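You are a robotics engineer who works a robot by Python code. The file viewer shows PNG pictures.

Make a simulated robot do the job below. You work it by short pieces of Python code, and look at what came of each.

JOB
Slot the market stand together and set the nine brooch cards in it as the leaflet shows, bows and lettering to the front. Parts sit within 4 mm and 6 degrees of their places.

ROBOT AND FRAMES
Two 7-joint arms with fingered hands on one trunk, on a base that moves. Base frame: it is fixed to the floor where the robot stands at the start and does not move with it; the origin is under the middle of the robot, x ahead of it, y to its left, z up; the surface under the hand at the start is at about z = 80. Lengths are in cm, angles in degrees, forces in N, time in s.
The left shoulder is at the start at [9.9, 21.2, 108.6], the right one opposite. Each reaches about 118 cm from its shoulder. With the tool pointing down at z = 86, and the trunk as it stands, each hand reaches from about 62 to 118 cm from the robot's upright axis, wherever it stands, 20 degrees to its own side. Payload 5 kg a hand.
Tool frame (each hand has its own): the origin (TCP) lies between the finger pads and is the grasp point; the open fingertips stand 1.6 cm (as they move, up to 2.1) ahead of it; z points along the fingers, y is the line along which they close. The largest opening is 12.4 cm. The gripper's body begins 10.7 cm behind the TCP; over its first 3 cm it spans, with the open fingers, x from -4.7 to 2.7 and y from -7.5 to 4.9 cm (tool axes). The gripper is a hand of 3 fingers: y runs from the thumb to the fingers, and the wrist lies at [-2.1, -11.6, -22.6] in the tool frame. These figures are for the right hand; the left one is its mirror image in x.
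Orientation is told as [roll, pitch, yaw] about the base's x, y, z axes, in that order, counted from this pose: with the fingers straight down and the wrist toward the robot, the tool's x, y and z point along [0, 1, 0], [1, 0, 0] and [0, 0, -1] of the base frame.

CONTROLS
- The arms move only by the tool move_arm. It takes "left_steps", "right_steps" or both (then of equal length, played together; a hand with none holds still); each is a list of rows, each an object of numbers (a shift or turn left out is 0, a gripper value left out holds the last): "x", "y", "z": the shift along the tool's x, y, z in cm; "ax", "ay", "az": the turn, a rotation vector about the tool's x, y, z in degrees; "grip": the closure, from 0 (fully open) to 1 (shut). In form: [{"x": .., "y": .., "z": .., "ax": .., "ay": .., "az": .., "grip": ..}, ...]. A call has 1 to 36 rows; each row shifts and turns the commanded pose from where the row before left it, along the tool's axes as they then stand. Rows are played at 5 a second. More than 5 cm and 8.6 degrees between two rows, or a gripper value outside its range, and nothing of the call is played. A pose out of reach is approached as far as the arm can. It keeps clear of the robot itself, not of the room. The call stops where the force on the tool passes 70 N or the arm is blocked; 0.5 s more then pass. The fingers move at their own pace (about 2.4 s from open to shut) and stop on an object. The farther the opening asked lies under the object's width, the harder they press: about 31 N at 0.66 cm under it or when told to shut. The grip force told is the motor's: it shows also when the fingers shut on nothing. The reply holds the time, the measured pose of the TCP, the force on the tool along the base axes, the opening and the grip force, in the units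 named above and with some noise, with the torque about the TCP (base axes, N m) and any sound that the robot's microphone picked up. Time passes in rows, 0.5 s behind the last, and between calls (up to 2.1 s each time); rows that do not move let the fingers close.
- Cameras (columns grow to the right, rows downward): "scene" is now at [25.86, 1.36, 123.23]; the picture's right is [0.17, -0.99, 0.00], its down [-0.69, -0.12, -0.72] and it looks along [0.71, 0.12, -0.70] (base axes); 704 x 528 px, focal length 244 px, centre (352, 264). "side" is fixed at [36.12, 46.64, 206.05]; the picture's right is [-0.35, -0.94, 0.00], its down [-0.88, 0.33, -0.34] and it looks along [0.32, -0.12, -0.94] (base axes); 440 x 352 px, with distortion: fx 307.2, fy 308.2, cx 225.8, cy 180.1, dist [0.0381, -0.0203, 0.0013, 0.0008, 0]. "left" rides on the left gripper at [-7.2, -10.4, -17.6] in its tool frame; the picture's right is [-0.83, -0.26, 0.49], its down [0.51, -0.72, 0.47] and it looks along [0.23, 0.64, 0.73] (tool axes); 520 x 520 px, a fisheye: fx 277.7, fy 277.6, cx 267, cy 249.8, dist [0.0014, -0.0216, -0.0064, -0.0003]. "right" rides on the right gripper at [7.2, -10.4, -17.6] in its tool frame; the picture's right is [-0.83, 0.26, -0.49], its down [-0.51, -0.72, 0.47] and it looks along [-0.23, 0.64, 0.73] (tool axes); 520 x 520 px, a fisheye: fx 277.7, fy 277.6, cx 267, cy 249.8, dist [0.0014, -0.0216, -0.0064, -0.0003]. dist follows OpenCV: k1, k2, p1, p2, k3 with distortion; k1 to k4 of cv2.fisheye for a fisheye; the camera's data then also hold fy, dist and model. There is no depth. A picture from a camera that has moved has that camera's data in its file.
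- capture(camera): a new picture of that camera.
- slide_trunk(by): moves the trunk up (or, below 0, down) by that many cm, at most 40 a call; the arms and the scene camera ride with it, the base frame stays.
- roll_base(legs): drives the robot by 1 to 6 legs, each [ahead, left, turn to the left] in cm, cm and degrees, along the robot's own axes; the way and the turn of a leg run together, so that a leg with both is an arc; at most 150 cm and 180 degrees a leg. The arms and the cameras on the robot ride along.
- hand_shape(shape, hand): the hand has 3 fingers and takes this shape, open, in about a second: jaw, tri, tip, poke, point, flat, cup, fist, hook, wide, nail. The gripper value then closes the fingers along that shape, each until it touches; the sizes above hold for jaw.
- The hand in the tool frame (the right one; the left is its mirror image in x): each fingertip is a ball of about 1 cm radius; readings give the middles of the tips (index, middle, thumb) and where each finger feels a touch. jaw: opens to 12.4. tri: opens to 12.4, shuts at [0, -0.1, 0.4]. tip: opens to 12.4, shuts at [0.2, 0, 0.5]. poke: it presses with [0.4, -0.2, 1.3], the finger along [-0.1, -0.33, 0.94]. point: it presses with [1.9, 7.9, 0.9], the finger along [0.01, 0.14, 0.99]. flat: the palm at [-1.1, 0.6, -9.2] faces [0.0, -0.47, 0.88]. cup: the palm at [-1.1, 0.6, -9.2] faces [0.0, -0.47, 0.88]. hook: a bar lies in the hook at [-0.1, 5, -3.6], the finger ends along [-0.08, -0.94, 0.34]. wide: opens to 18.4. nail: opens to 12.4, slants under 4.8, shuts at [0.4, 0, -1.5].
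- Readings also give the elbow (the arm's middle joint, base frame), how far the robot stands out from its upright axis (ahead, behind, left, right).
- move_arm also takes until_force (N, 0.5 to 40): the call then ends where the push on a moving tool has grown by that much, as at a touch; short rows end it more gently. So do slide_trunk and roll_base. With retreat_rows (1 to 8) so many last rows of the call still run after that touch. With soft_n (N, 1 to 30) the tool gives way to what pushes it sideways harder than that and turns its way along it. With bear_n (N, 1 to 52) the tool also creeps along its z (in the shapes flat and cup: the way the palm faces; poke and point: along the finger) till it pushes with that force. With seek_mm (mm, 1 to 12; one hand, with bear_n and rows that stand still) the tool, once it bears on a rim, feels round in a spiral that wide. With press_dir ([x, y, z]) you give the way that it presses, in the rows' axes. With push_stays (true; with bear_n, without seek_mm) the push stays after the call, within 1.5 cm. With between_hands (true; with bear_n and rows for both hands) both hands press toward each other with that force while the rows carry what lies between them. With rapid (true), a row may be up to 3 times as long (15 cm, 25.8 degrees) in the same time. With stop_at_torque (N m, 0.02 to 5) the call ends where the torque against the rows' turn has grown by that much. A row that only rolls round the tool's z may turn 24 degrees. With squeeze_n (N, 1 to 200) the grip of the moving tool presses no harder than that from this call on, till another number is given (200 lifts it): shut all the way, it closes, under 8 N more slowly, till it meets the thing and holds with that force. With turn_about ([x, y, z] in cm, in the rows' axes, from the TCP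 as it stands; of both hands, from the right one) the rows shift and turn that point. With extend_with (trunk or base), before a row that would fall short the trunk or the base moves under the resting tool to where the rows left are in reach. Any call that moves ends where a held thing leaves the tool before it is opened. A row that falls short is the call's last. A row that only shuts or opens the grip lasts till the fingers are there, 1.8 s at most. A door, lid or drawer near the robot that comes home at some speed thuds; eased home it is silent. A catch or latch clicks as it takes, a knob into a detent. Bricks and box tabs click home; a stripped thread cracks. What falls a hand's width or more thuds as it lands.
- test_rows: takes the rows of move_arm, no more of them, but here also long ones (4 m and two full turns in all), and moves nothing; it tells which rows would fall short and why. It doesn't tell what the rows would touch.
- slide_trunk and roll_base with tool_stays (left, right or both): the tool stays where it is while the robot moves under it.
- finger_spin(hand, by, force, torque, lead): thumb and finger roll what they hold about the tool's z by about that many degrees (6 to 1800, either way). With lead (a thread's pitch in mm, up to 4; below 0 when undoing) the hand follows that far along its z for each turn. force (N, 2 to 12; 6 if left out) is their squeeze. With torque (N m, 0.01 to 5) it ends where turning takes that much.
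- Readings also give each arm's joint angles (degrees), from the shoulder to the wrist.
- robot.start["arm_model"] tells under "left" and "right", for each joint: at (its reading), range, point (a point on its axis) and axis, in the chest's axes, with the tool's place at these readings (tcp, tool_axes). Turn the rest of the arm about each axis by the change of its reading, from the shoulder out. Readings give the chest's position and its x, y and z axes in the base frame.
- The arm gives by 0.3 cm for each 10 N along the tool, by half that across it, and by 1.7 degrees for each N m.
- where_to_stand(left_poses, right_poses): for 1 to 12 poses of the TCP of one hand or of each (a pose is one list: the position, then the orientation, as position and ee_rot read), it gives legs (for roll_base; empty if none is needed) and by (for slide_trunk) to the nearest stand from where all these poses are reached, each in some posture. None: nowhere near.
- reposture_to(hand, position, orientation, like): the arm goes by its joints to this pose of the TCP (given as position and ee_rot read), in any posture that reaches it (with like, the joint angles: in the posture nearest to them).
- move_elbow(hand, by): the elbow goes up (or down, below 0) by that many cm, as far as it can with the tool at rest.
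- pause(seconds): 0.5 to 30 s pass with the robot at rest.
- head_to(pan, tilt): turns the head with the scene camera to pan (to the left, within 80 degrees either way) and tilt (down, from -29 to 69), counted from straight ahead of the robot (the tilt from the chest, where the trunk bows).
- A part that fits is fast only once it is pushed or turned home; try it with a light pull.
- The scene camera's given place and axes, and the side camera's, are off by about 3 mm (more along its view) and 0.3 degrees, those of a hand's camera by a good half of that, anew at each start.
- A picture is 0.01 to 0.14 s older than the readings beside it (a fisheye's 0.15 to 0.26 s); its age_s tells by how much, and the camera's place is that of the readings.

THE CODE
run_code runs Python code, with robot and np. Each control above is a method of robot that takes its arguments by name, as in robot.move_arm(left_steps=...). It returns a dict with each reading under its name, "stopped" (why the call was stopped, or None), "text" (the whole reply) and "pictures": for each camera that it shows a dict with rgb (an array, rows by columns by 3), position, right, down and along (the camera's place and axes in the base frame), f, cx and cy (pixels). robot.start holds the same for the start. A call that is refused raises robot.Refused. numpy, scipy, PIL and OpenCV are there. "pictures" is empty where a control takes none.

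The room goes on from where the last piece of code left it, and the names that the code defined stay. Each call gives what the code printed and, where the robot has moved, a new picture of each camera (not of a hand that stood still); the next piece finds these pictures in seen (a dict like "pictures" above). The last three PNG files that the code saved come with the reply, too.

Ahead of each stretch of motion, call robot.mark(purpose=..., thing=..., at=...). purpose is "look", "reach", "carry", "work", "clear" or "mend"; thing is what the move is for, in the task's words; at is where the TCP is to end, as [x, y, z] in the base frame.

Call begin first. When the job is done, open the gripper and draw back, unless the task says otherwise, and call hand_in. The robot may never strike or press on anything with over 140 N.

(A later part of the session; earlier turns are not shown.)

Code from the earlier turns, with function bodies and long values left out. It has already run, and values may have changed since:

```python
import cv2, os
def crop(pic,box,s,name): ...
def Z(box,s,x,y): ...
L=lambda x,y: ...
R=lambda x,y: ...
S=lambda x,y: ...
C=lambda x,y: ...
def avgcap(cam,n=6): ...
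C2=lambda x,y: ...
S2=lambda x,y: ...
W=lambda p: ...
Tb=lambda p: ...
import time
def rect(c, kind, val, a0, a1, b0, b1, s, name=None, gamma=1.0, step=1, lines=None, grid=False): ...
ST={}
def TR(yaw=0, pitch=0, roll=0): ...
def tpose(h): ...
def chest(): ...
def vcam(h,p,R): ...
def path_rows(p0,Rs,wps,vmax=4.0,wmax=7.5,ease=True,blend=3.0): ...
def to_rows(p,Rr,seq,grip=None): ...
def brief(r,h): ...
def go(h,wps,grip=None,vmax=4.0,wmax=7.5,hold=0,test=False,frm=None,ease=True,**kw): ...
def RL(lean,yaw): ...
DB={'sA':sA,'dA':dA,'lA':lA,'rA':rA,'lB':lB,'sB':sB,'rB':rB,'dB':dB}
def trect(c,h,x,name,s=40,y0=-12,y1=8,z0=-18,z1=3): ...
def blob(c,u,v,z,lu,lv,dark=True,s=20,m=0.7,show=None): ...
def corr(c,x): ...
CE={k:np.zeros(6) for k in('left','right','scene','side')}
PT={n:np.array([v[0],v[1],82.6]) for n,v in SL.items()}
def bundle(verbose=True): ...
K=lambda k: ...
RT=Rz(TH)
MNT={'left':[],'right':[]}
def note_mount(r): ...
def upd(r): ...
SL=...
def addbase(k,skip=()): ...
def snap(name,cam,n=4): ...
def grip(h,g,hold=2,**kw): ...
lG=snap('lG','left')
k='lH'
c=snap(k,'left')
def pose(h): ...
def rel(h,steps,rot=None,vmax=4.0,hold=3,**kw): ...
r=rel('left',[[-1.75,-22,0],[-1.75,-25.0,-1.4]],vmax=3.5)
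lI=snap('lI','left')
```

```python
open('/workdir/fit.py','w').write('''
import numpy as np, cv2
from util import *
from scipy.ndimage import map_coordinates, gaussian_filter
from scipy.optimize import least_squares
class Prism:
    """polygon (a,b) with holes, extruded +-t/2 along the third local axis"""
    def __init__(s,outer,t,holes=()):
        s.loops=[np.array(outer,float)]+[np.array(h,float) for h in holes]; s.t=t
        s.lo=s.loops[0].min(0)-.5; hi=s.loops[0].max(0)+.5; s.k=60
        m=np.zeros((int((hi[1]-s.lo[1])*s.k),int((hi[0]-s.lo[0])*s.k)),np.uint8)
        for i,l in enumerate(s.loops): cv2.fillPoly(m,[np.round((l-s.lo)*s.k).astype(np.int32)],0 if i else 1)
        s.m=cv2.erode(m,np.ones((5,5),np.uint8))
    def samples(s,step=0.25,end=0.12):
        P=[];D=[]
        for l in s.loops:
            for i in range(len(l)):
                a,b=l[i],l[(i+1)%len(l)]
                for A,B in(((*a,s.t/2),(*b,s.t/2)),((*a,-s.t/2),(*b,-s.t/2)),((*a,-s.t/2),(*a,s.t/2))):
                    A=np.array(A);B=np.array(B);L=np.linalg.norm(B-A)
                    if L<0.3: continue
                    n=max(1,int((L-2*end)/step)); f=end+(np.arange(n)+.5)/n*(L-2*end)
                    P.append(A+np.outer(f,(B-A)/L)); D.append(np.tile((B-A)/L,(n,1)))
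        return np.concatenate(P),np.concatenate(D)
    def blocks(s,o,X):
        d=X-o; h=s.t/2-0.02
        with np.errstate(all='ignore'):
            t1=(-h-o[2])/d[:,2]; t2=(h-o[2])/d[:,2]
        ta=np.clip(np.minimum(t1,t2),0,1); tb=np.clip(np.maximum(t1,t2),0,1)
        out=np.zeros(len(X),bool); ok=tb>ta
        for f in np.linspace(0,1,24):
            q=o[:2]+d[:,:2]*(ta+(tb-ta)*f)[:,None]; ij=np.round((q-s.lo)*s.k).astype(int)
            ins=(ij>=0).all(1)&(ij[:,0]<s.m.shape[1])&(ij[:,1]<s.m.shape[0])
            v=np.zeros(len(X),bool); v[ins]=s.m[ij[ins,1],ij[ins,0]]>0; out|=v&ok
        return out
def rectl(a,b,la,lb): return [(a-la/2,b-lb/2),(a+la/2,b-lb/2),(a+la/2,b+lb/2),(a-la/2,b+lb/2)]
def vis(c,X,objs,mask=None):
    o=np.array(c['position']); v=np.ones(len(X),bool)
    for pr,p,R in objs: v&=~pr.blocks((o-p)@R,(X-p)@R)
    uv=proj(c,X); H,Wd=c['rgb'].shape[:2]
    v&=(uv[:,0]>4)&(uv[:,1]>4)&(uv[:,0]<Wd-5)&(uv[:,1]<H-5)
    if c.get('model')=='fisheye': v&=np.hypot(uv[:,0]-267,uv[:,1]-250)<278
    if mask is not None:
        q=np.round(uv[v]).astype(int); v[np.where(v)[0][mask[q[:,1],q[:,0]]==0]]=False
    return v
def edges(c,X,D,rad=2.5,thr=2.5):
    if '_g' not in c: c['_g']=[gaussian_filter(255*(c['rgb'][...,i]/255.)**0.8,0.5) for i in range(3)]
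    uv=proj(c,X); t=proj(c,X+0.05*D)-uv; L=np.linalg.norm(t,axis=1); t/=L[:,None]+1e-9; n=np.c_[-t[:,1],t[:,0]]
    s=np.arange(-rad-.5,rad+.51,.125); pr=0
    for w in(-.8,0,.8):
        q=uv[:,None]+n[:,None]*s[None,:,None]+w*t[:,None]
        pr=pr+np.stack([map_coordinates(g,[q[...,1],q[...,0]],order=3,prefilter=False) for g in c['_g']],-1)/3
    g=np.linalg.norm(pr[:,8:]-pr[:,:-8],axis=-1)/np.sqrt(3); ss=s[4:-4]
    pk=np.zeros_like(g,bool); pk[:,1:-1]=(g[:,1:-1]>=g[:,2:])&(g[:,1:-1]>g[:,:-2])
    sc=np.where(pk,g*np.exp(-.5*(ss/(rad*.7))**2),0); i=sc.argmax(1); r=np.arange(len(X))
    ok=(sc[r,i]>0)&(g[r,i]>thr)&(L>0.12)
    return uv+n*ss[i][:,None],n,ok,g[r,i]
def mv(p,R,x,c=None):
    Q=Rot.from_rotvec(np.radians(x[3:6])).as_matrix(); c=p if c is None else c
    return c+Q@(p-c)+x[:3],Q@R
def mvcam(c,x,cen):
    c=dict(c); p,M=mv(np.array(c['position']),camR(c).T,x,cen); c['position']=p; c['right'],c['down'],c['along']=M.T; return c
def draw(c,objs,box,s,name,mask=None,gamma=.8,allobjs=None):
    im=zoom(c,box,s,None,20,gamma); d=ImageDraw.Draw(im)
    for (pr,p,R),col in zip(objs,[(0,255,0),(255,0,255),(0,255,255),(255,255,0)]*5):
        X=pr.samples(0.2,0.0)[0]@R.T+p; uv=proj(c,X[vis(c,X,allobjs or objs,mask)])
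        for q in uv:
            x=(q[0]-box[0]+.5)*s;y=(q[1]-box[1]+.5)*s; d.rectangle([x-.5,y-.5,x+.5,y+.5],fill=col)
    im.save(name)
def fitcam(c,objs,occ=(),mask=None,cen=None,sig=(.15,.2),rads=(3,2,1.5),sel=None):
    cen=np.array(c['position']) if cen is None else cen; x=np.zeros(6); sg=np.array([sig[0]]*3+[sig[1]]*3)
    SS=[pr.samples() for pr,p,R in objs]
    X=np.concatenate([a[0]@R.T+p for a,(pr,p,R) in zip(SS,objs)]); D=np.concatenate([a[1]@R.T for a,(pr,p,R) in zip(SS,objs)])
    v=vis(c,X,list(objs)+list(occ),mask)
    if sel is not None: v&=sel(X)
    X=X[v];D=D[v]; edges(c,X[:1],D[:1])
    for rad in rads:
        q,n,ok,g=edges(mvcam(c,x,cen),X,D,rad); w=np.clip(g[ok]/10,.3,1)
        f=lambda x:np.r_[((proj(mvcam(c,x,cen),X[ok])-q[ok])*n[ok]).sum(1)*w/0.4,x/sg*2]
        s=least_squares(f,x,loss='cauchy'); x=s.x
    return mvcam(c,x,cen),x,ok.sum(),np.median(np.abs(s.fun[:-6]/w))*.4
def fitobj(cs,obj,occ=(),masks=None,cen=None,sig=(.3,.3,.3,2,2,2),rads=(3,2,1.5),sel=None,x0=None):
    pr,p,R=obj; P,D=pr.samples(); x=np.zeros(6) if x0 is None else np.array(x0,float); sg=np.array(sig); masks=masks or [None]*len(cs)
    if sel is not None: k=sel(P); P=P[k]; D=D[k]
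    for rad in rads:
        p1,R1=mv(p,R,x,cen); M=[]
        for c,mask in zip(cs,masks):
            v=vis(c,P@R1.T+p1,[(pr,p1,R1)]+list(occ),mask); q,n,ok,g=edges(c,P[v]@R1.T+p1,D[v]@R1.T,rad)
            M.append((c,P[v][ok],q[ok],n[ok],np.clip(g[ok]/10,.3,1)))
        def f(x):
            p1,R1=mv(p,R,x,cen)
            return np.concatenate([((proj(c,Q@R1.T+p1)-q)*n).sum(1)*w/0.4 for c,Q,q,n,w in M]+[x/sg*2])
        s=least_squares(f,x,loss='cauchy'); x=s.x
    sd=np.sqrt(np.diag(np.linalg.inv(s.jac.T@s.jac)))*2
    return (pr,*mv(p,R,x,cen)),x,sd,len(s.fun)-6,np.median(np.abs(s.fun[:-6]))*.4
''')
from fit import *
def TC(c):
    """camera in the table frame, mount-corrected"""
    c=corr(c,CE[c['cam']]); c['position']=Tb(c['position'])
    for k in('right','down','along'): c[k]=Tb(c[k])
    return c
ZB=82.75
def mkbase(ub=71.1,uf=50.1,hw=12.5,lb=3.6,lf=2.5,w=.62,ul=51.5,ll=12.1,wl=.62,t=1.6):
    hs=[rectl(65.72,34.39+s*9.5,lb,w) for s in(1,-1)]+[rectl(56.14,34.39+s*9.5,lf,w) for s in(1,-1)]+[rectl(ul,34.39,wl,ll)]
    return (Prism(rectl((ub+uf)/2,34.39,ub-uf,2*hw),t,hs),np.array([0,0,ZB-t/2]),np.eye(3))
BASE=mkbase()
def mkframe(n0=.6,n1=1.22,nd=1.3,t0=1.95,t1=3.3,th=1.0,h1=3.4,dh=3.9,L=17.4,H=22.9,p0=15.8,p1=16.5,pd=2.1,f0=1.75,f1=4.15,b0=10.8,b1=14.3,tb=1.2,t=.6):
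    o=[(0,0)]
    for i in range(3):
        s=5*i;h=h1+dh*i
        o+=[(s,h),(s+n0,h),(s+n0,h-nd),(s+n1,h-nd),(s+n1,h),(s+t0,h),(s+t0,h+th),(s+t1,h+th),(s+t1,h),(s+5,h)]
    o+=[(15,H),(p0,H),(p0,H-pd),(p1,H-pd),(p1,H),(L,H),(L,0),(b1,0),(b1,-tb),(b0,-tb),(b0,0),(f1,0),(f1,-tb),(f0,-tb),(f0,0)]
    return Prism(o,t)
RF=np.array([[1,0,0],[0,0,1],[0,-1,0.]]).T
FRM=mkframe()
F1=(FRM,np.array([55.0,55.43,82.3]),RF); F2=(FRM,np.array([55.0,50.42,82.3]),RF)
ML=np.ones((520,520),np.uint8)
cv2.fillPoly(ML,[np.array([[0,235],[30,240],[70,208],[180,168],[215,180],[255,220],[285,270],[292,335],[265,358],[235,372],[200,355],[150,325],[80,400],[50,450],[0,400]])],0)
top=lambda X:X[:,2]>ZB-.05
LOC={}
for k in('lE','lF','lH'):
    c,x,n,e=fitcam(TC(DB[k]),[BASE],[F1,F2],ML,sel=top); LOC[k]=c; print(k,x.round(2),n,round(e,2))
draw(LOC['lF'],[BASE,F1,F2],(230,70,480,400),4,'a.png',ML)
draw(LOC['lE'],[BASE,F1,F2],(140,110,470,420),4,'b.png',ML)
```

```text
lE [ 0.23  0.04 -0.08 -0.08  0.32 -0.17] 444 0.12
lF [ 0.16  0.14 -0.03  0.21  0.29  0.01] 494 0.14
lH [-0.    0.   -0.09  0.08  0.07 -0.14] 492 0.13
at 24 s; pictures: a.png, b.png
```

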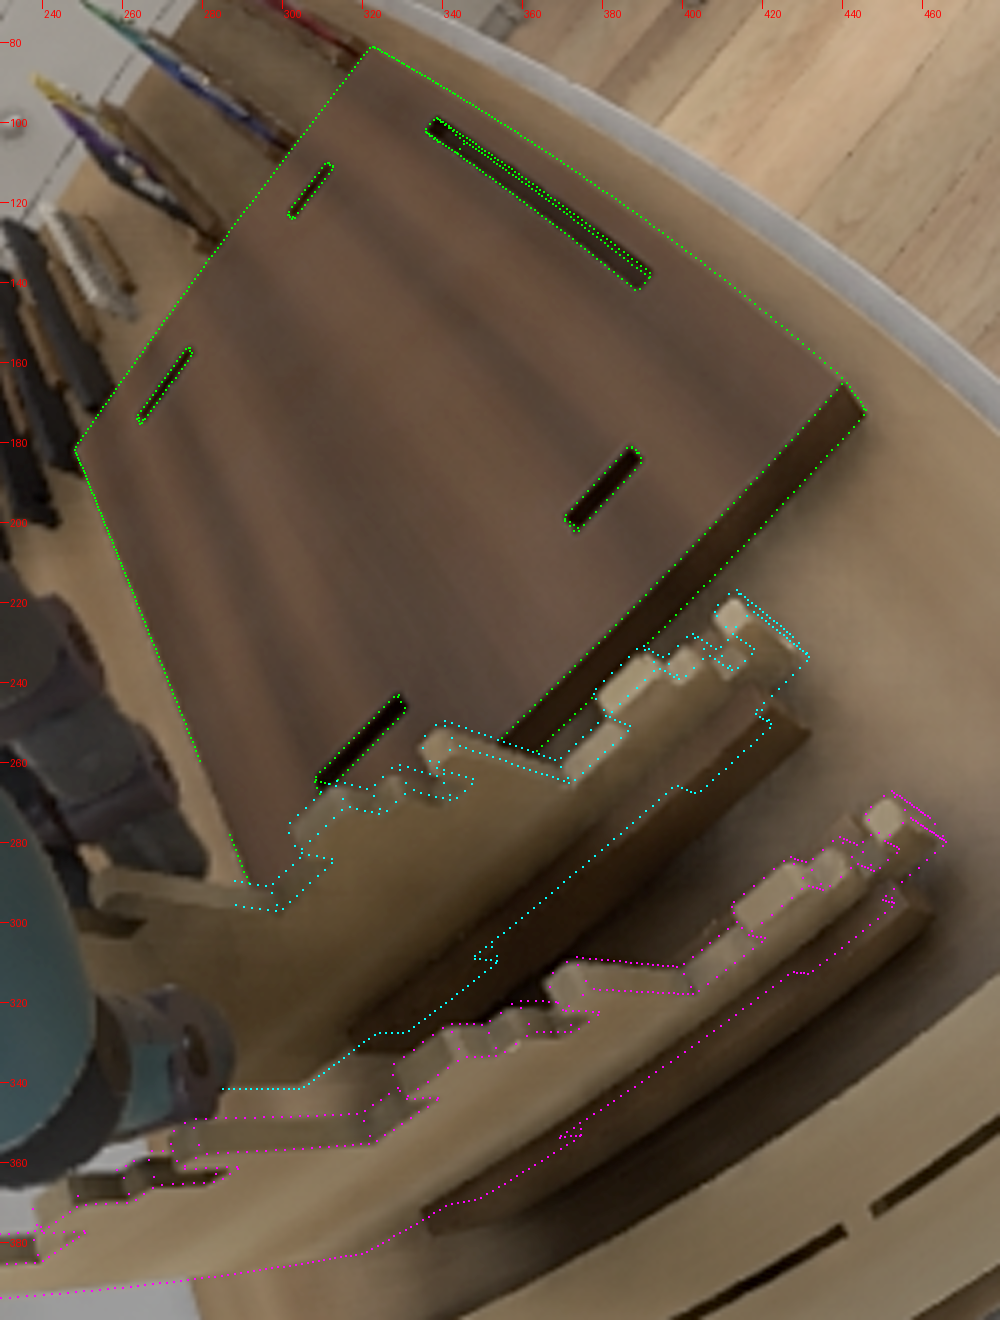

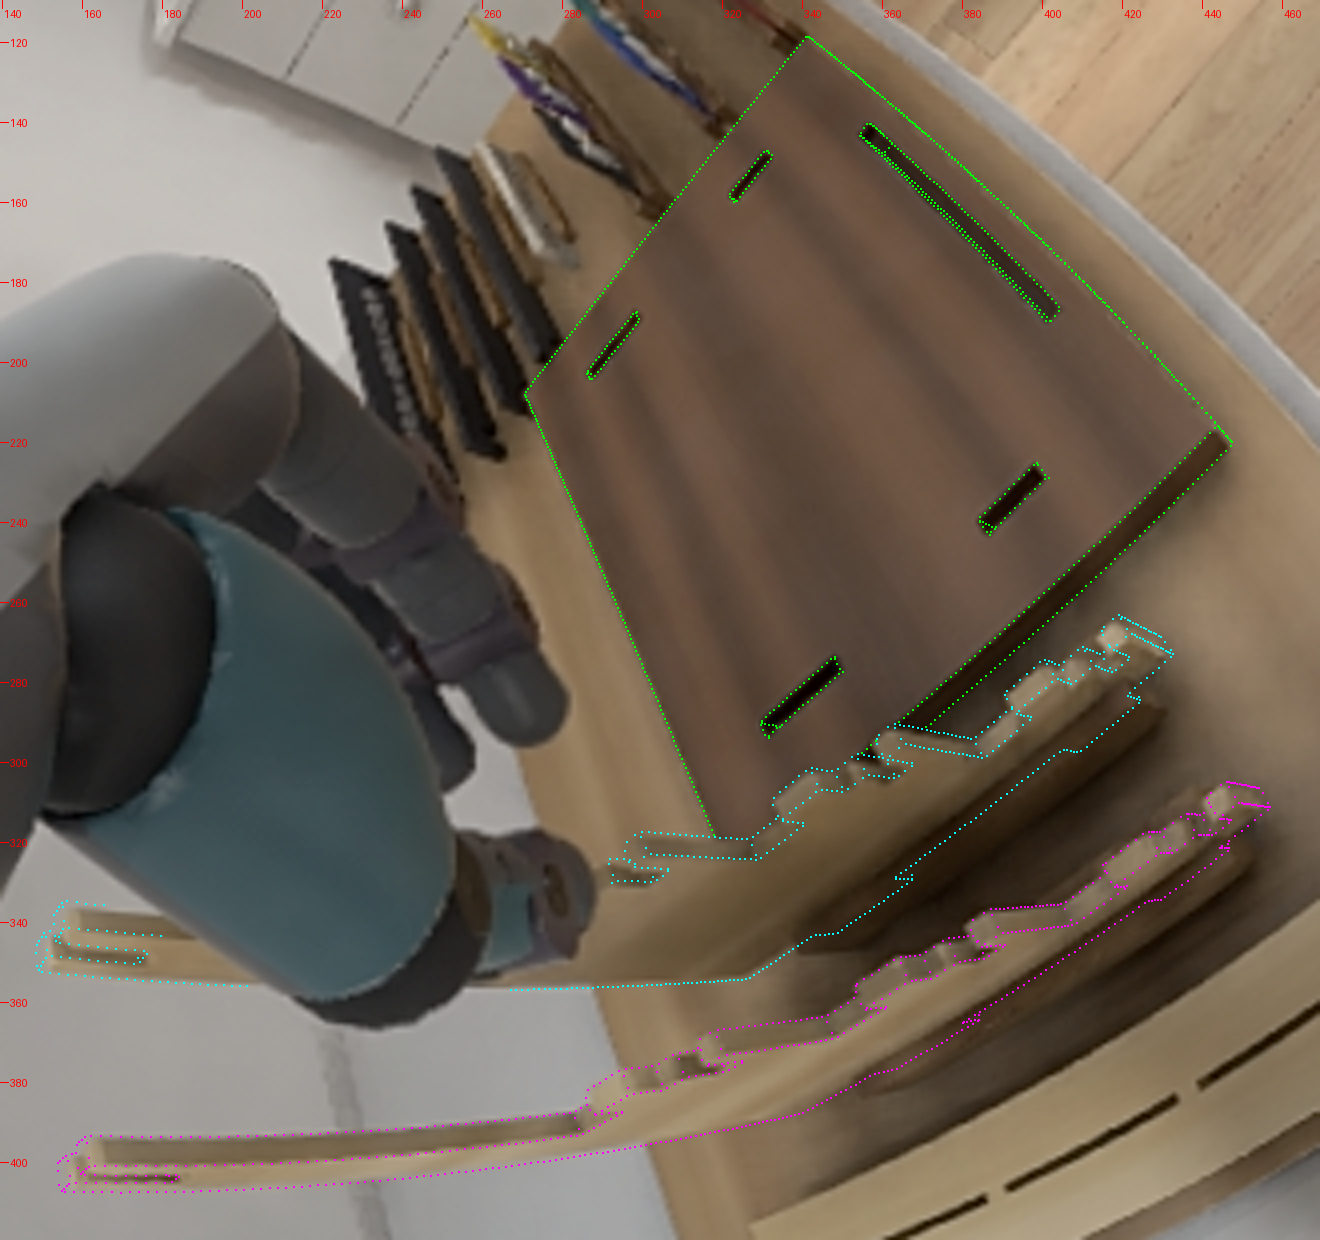

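```python
open('/workdir/fit2.py','w').write('''
from fit import *
class Lazy(Prism):
    def __init__(s,outer,t,holes=()):
        s.a=(outer,t,holes); s.loops=[np.array(outer,float)]+[np.array(h,float) for h in holes]; s.t=t; s.m=None
    def blocks(s,o,X):
        if s.m is None: Prism.__init__(s,*s.a)
        return Prism.blocks(s,o,X)
    def verts(s):
        V=np.concatenate(s.loops); n=len(V)
        return np.r_[np.c_[V,np.full(n,s.t/2)],np.c_[V,np.full(n,-s.t/2)]]
    def idx(s,step=.25,end=.12):
        V=s.verts(); n=len(V)//2; o=0; I=[];J=[];F=[]
        for l in s.loops:
            for i in range(len(l)):
                a=o+i;b=o+(i+1)%len(l)
                for A,B in((a,b),(a+n,b+n),(a,a+n)):
                    L=np.linalg.norm(V[A]-V[B])
                    if L<.3: continue
                    k=max(1,int((L-2*end)/step)); f=(end+(np.arange(k)+.5)/k*(L-2*end))/L
                    I+=[A]*k;J+=[B]*k;F+=list(f)
            o+=len(l)
        return np.array(I),np.array(J),np.array(F)[:,None]
def wverts(ob): return ob[0].verts()@ob[2].T+ob[1]
def solve(views,par,scene,rads=(3,2,1.5),verbose=True,extra=None,thr=2.5):
    """views: name -> dict(c, mask, sig(pos,rot), cen, use:[object names], sel); par: name -> (value, sigma); scene(params, view name) -> {name: object}"""
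    pn=list(par); vn=list(views); x0=np.r_[[par[k][0] for k in pn],np.zeros(6*len(vn))]
    sg=np.r_[[par[k][1] for k in pn],np.concatenate([[views[v].get('sig',(.12,.15))[0]]*3+[views[v].get('sig',(.12,.15))[1]]*3 for v in vn])]
    x=x0.copy(); N=len(pn)
    def cam(x,i):
        v=views[vn[i]]; return mvcam(v['c'],x[N+6*i:N+6*i+6],np.array(v.get('cen',v['c']['position'])))
    for v in vn: edges(views[v]['c'],np.array([views[v]['c']['position']+views[v]['c']['along']*30]),np.array([views[v]['c']['right']]))
    for rad in rads:
        M=[]; pp=dict(zip(pn,x))
        for i,v in enumerate(vn):
            ob=scene(pp,v); c=cam(x,i); m=[]
            for k in views[v]['use']:
                I,J,F=ob[k][0].idx(); V=wverts(ob[k]); X=V[I]*(1-F)+V[J]*F; D=V[J]-V[I]; D/=np.linalg.norm(D,axis=1)[:,None]
                s=vis(c,X,list(ob.values()),views[v].get('mask'))
                if 'sel' in views[v]: s&=views[v]['sel'](k,X)
                if not s.any(): continue
                q,n,ok,g=edges(c,X[s],D[s],rad*views[v].get('rs',1),thr); s=np.where(s)[0][ok]
                m.append((k,I[s],J[s],F[s],q[ok],n[ok],np.clip(g[ok]/10,.3,1)*views[v].get('w',1)))
            M.append(m)
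        def f(x,split=False):
            pp=dict(zip(pn,x)); res=[]; st={}
            for i,v in enumerate(vn):
                ob=scene(pp,v); c=cam(x,i)
                for k,I,J,F,q,n,w in M[i]:
                    V=wverts(ob[k]); e=((proj(c,V[I]*(1-F)+V[J]*F)-q)*n).sum(1)
                    if split and len(e): st[v+':'+k]='%d/%.2f'%(len(e),np.median(np.abs(e)))
                    e=e/0.35; res.append(w*np.sign(e)*np.sqrt(np.log1p(e*e))*0.6)
            if split: return st
            res.append((x-x0)/sg)
            if extra: res.append(np.atleast_1d(extra(pp)))
            return np.concatenate(res)
        s=least_squares(f,x,x_scale=sg,max_nfev=12); x=s.x
    sd=np.sqrt(np.diag(np.linalg.inv(s.jac.T@s.jac))); pp=dict(zip(pn,x))
    if verbose:
        print(' '.join('%s=%.2f(%.2f)'%(k,x[i],sd[i]) for i,k in enumerate(pn)))
        for i,v in enumerate(vn): print('  ',v,x[N+6*i:N+6*i+6].round(2))
        print('  ',f(x,True))
    return pp,{v:cam(x,i) for i,v in enumerate(vn)}
''')
from fit2 import *
Prism=Lazy
def rv(a,b,c): return Rot.from_rotvec([a,b,c],degrees=True).as_matrix()
bp=dict(ub=71.1,uf=50.1,hw=12.5,lb=3.6,lf=2.5,w=.62,ul=51.5,ll=12.1,wl=.62,t=1.6)
fp=dict(n0=.6,n1=1.22,nd=1.3,t0=1.95,t1=3.3,th=1.0,h1=3.4,dh=3.9,L=17.4,H=22.7,p0=15.8,p1=16.5,pd=2.1,f0=1.75,f1=4.15,b0=10.8,b1=14.3,tb=1.2,t=.6)
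par={'B'+k:(v,.2) for k,v in bp.items()}; par.update({'F'+k:(v,.3) for k,v in fp.items()})
par.update({'u1':(55.1,.3),'v1':(55.43,.3),'u2':(55.1,.3),'v2':(50.42,.3),'z':(82.2,.3),'zb':(ZB,.3)})
par.update({'hu':(53.2,.5),'hv':(25.0,.3),'hz':(85.1,.15),'ha':(0,2),'hb':(0,2),'hc':(1.5,3)})
HOLD=lambda v:(Lazy(rectl(62.9,v,13.2,2.4),2.4),np.array([0,0,82.3]),np.eye(3))
def scene(p,v):
    B=mkbase(**{k:p['B'+k] for k in bp}); B=(B[0],B[1]+[0,0,p['zb']-ZB],B[2]); F=mkframe(**{k:p['F'+k] for k in fp})
    o={'B':B,'F1':(F,np.array([p['u1'],p['v1'],p['z']]),RF),'H1':HOLD(55.43)}
    if v=='lI':
        g=np.array([11.9,0,9.2]); Q=rv(p['ha'],p['hb'],p['hc']); o['F2']=(F,np.array([p['hu'],p['hv'],p['hz']])+g-Q@g,Q@RF)
    else: o['F2']=(F,np.array([p['u2'],p['v2'],p['z']]),RF); o['H2']=HOLD(50.42)
    return o
MR=np.ones((520,520),np.uint8)
cv2.fillPoly(MR,[np.array([[520,235],[470,225],[350,165],[318,175],[265,232],[268,255],[285,270],[262,345],[218,400],[235,418],[285,392],[385,320],[455,400],[470,450],[520,450]])],0)
sel=lambda k,X:(X[:,2]>82.6)
views={k:dict(c=TC(DB[k]),mask=ML,use=['B','F1','F2'],sel=sel) for k in('lA','lE','lF')}
views['lI']=dict(c=TC(DB['lI']),mask=ML,use=['B','F2'],sel=sel)
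views['rC']=dict(c=TC(DB['rC']),mask=MR,use=['B','F2'],sel=sel,w=.6)
views['sA']=dict(c=TC(DB['sA']),use=['B','F2','F1'],sel=sel,w=.6,sig=(.2,.2),rs=.6)
t=time.time(); pp,cams=solve(views,par,scene,rads=(4,2.5,1.5,1.5)); print(time.time()-t)
o=scene(pp,'lI'); draw(cams['lI'],[o['B'],o['F2']],(240,190,460,370),6,'a.png',ML)
o=scene(pp,'lE'); draw(cams['lE'],[o['B'],o['F2'],o['F1']],(140,240,470,420),4,'b.png',ML)
```

```text
Bub=71.16(0.02) Buf=50.18(0.02) Bhw=12.52(0.01) Blb=3.64(0.06) Blf=2.43(0.05) Bw=0.61(0.01) Bul=51.47(0.02) Bll=12.12(0.07) Bwl=0.71(0.01) Bt=1.60(0.20) Fn0=0.61(0.01) Fn1=1.35(0.01) Fnd=1.25(0.04) Ft0=1.90(0.01) Ft1=3.21(0.02) Fth=1.01(0.02) Fh1=3.03(0.05) Fdh=4.00(0.01) FL=17.16(0.02) FH=22.65(0.06) Fp0=15.78(0.04) Fp1=16.49(0.04) Fpd=2.06(0.04) Ff0=1.41(0.09) Ff1=4.21(0.04) Fb0=10.57(0.07) Fb1=14.38(0.08) Ftb=1.46(0.04) Ft=0.58(0.00) u1=55.18(0.02) v1=55.40(0.01) u2=55.18(0.02) v2=50.40(0.01) z=82.40(0.07) zb=82.74(0.05) hu=53.31(0.04) hv=25.03(0.04) hz=85.31(0.08) ha=1.44(0.19) hb=-1.65(0.28) hc=1.32(0.16)
   lA [ 0.05  0.18 -0.06 -0.2   0.03 -0.08]
   lE [ 0.07  0.04  0.06  0.06  0.17 -0.11]
   lF [ 0.14  0.17 -0.05  0.19  0.16 -0.02]
   lI [ 0.02  0.04 -0.16  0.13  0.06 -0.04]
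   rC [-0.04 -0.    0.02 -0.07 -0.02 -0.  ]
   sA [-0.09  0.04  0.09 -0.09 -0.03 -0.04]
   {'lA:B': '511/0.12', 'lA:F1': '403/0.13', 'lA:F2': '356/0.25', 'lE:B': '510/0.13', 'lE:F1': '403/0.13', 'lE:F2': '275/0.14', 'lF:B': '483/0.13', 'lF:F1': '364/0.13', 'lF:F2': '168/0.24', 'lI:B': '227/0.13', 'lI:F2': '243/0.13', 'rC:B': '453/0.13', 'rC:F2': '349/0.26', 'sA:B': '544/0.10', 'sA:F2': '353/0.23', 'sA:F1': '302/0.23'}
34.48611259460449
at 24 s; pictures: a.png, b.png
```

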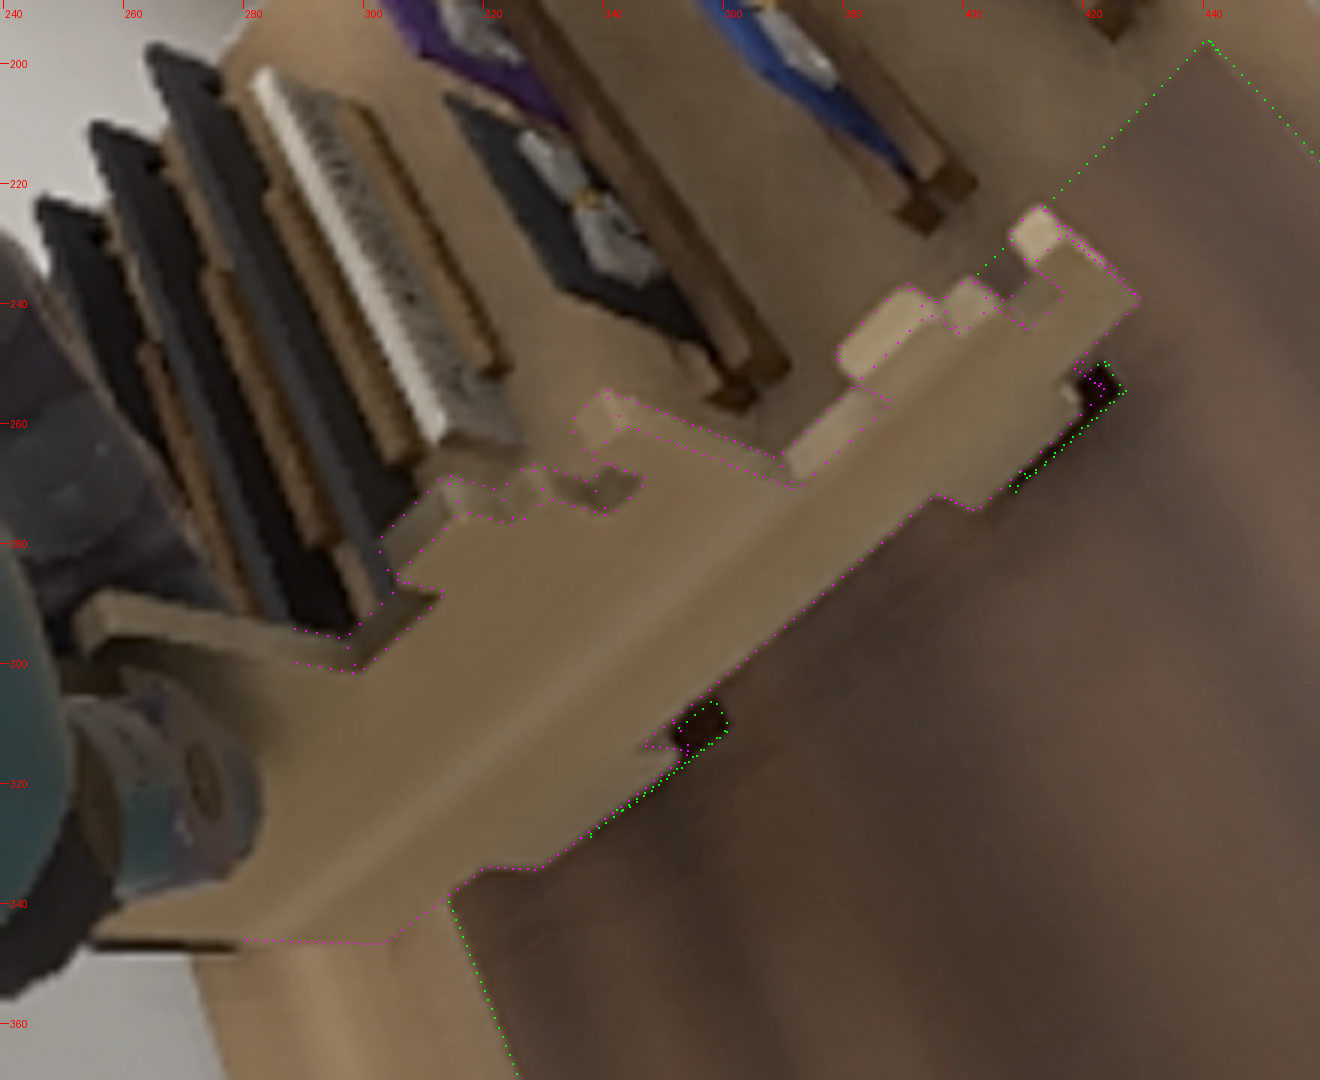

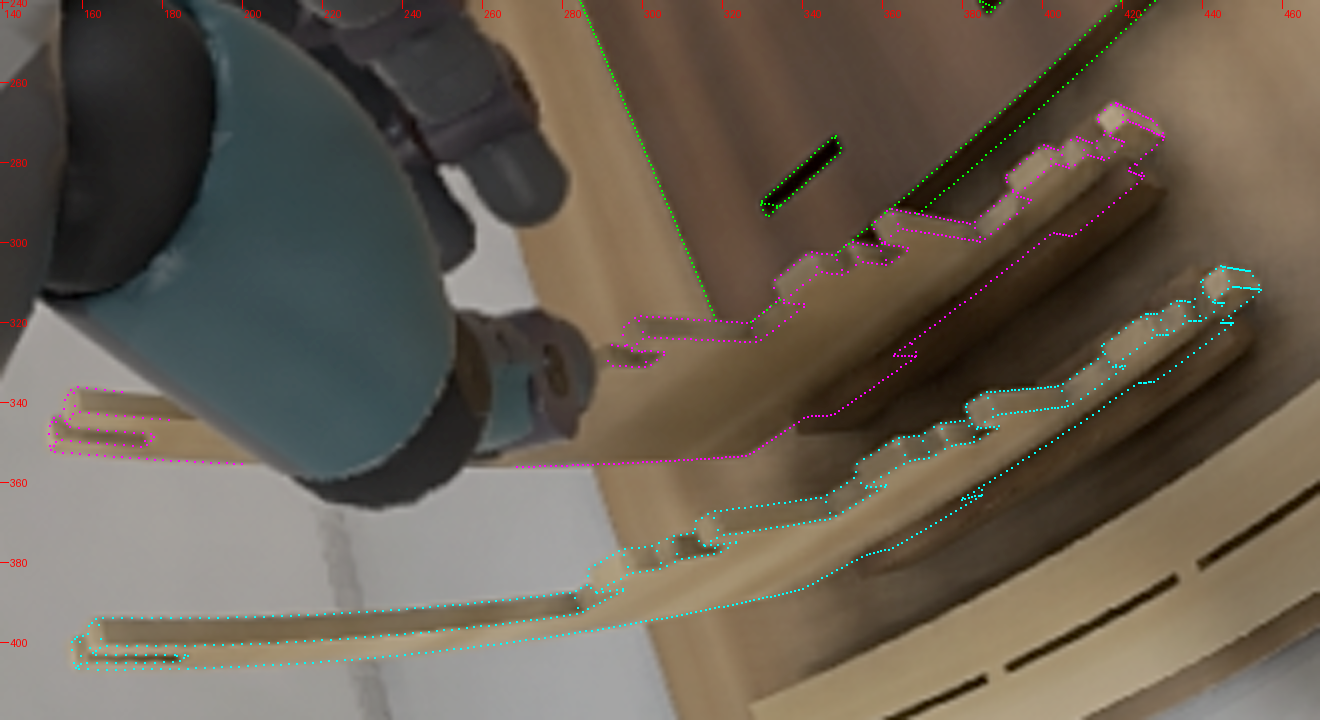

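```python
bp=dict(ub=71.17,uf=50.17,hw=12.5,lb=3.66,lf=2.46,w=.62,ul=51.47,ll=12.12,wl=.7,t=1.6)
fp=dict(n0=.62,n1=1.35,nd=1.25,t0=1.9,t1=3.21,th=1.0,h1=3.03,dh=4.0,L=17.16,H=22.65,p0=15.78,p1=16.49,pd=2.06,f0=1.82,f1=4.2,b0=10.8,b1=14.38,tb=1.4,t=.58)
BASE=mkbase(**bp); FRM=mkframe(**fp)
sI=snap('sI','scene'); rI=snap('rI','right')
def objp(p,pre,shape,R0_,g):
    Q=rv(p[pre+'a'],p[pre+'b'],p[pre+'c']); g=R0_@np.array(g,float)
    return (shape,np.array([p[pre+'u'],p[pre+'v'],p[pre+'z']])-Q@g,Q@R0_)
def P6(pre,x,s=(.3,.3,.3,2,2,2)): return {pre+k:(x[i],s[i]) for i,k in enumerate('uvzabc')}
GF=[7.79,-1.4,0]   # frame reference point: between the tabs' bottoms
def scene(p,v): return {'B':BASE,'F':objp(p,'h',FRM,RF,GF)}
MS=np.ones((528,704),np.uint8); cv2.fillPoly(MS,[np.array([[0,330],[250,150],[370,50],[430,60],[485,170],[470,195],[440,205],[420,205],[410,170],[340,200],[230,310],[0,528]])],0)
views={'lI':dict(c=TC(DB['lI']),mask=ML,use=['B','F'],sel=sel),'sI':dict(c=TC(sI),mask=MS,use=['B','F'],sel=sel,rs=.6,w=.7),'rI':dict(c=TC(rI),mask=MR,use=['B','F'],sel=sel,w=.7)}
pp,cams=solve(views,P6('h',[61.3,25.2,83.7,1.4,-1.6,1.3]),scene,rads=(3,2,1.5,1.5))
o=scene(pp,''); draw(cams['lI'],[o['B'],o['F']],(240,190,460,370),5,'a.png',ML)
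draw(cams['sI'],[o['B'],o['F']],(390,110,490,300),6,'b.png')
draw(cams['rI'],[o['B'],o['F']],(60,90,270,350),4,'c.png')
```

```text
hu=61.39(0.02) hv=25.25(0.02) hz=83.87(0.03) ha=1.47(0.09) hb=-1.74(0.16) hc=1.32(0.10)
   lI [-0.    0.08 -0.16  0.09  0.01 -0.07]
   sI [-0.08  0.07  0.03 -0.03 -0.01 -0.03]
   rI [-0.03 -0.02 -0.04  0.03  0.   -0.  ]
   {'lI:B': '228/0.13', 'lI:F': '241/0.24', 'sI:B': '406/0.15', 'sI:F': '221/0.23', 'rI:B': '408/0.13', 'rI:F': '261/0.25'}
at 24 s; pictures: a.png, b.png, c.png
```

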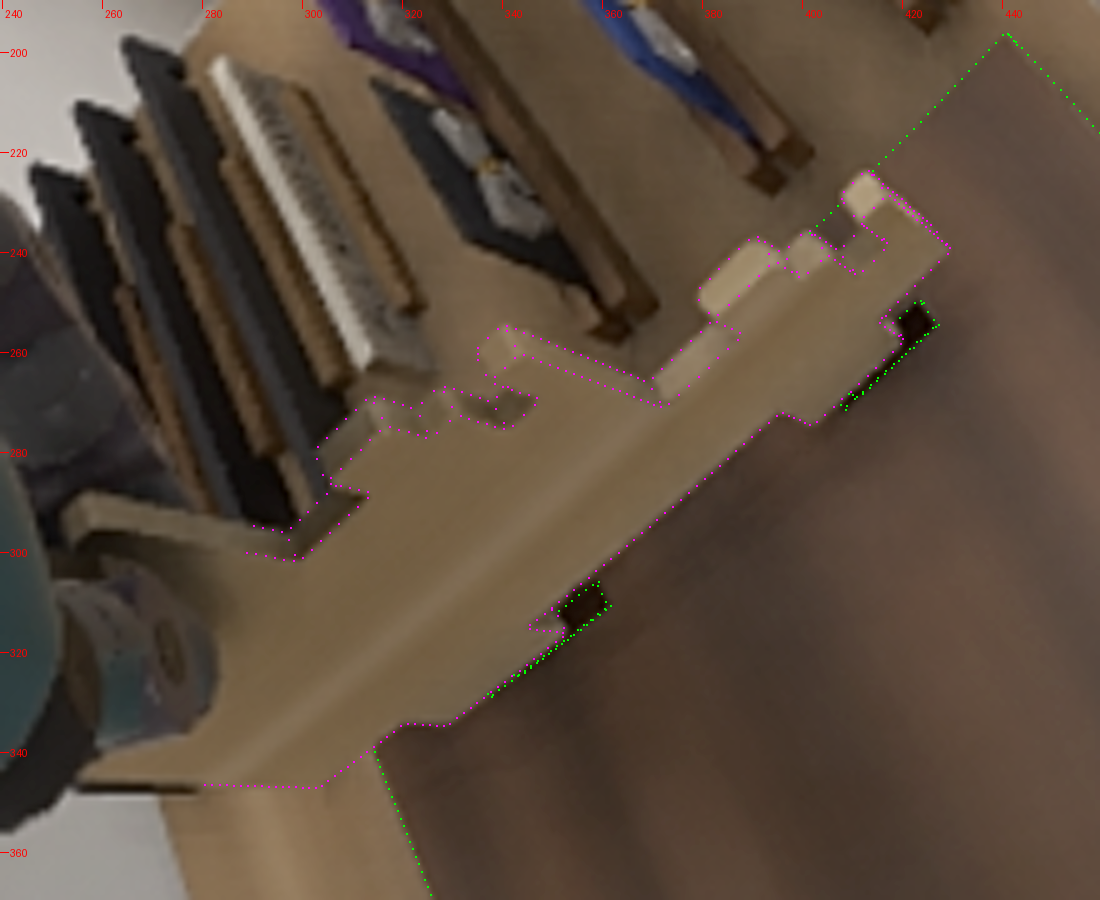

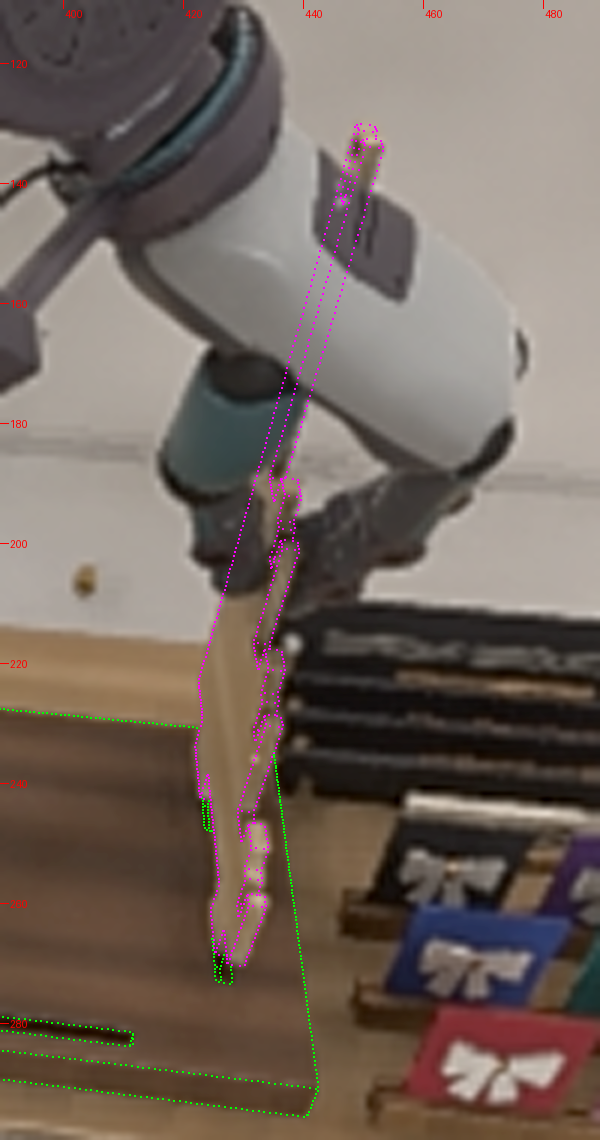

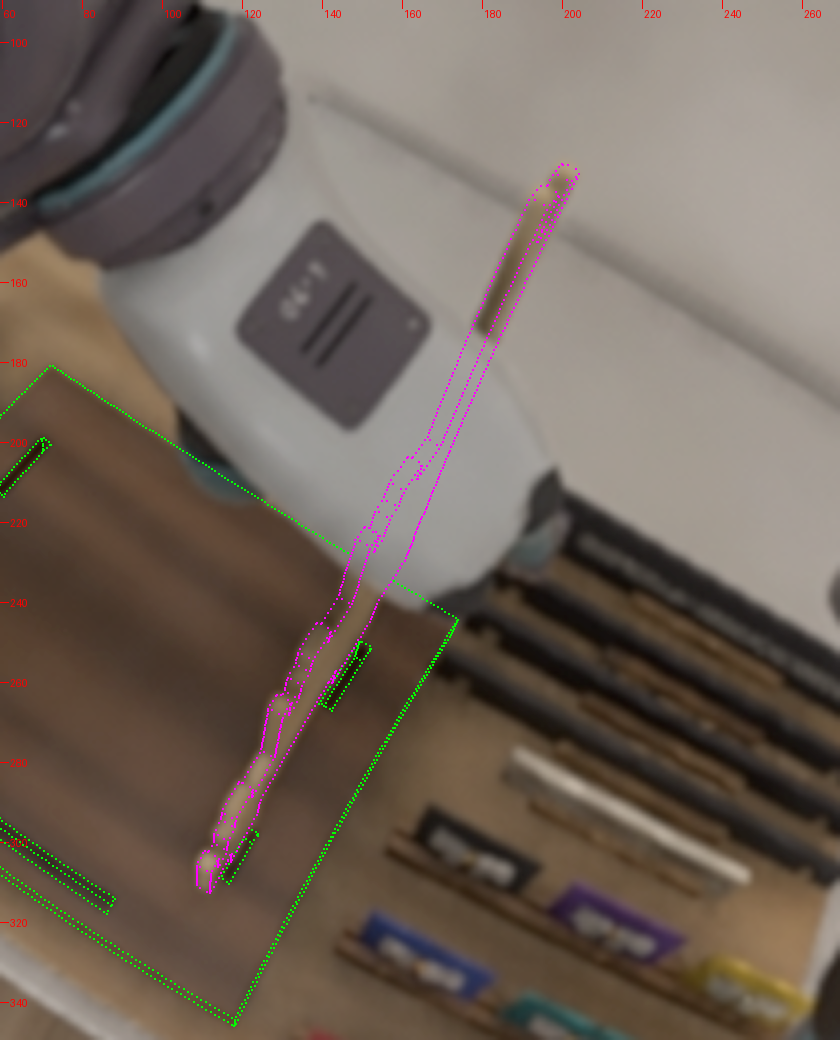

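```python
def align(h,p,pre,target,rot=(0,0,0),vmax=1.0,hold=3,via=None,**kw):
    ref=np.array([p[pre+k] for k in 'uvz']); Q=rv(*rot)@rv(*[p[pre+k] for k in 'abc']).T
    p0,Rr=pose(h); pt=Tb(p0); new=np.array(target)+Q@(pt-ref); R1=RT@Q@RT.T@Rr
    wps=([(new+np.array(via),R1)] if via is not None else [])+[(new,R1)]
    return go(h,wps,vmax=vmax,wmax=3,hold=hold,frm=(p0,Rr),**kw)
r=align('left',pp,'h',[60.93,24.89,83.0],vmax=.5)
def look3(tag,init,cams_=('left','scene','right'),rads=(2.5,1.5,1.5),use=('B','F'),sg=(.3,.3,.3,2,2,2),masks={}):
    views={}
    for cm in cams_:
        c=snap(cm[0]+tag,cm); views[cm]=dict(c=TC(c),mask=masks.get(cm,{'left':ML,'right':MR,'scene':MS}[cm]),use=list(use),sel=sel,rs=.6 if cm=='scene' else 1,w=1 if cm=='left' else .7)
    return solve(views,P6('h',init,sg),scene,rads=rads)
pp,cams=look3('J',[60.93,24.89,83.0,0,0,0])
o=scene(pp,''); draw(cams['left'],[o['B'],o['F']],(280,200,460,360),6,'a.png',ML)
zoom(DB['lJ'],(280,200,460,360),6,'b.png',20,.8)
```

```text
t=25.2 left T [64.95 24.68 93.39] [ 23.2  -1.4 -91.5] F [ 0.3 -0.4 -0.7] M [0.   0.04 0.01] gap 0.1 gf 30.8 stop: None
    {'left_mean force': [-0.12, -0.22, -0.82], 'left_touch': [[-0.92, 0.18, 0.25], [1.75, 0.57, 0.41], [0.61, -0.32, 0.32]], 'right_mean force': [-0.3, 0.22, 0.18], "left joints allow a turn about the tool's z of": [130.0, -140.0]}
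hu=60.84(0.05) hv=24.87(0.03) hz=82.94(0.06) ha=-0.47(0.25) hb=-0.25(0.43) hc=-0.43(0.30)
   left [ 0.02  0.02 -0.1   0.05  0.   -0.02]
   scene [-0.09  0.03  0.04 -0.02 -0.    0.01]
   right [-0.03 -0.01  0.    0.01  0.03 -0.06]
   {'left:B': '193/0.12', 'left:F': '51/0.61', 'scene:B': '417/0.15', 'scene:F': '92/0.35', 'right:B': '386/0.13', 'right:F': '81/0.45'}
at 25 s; pictures: scene, left, side, a.png, b.png
```

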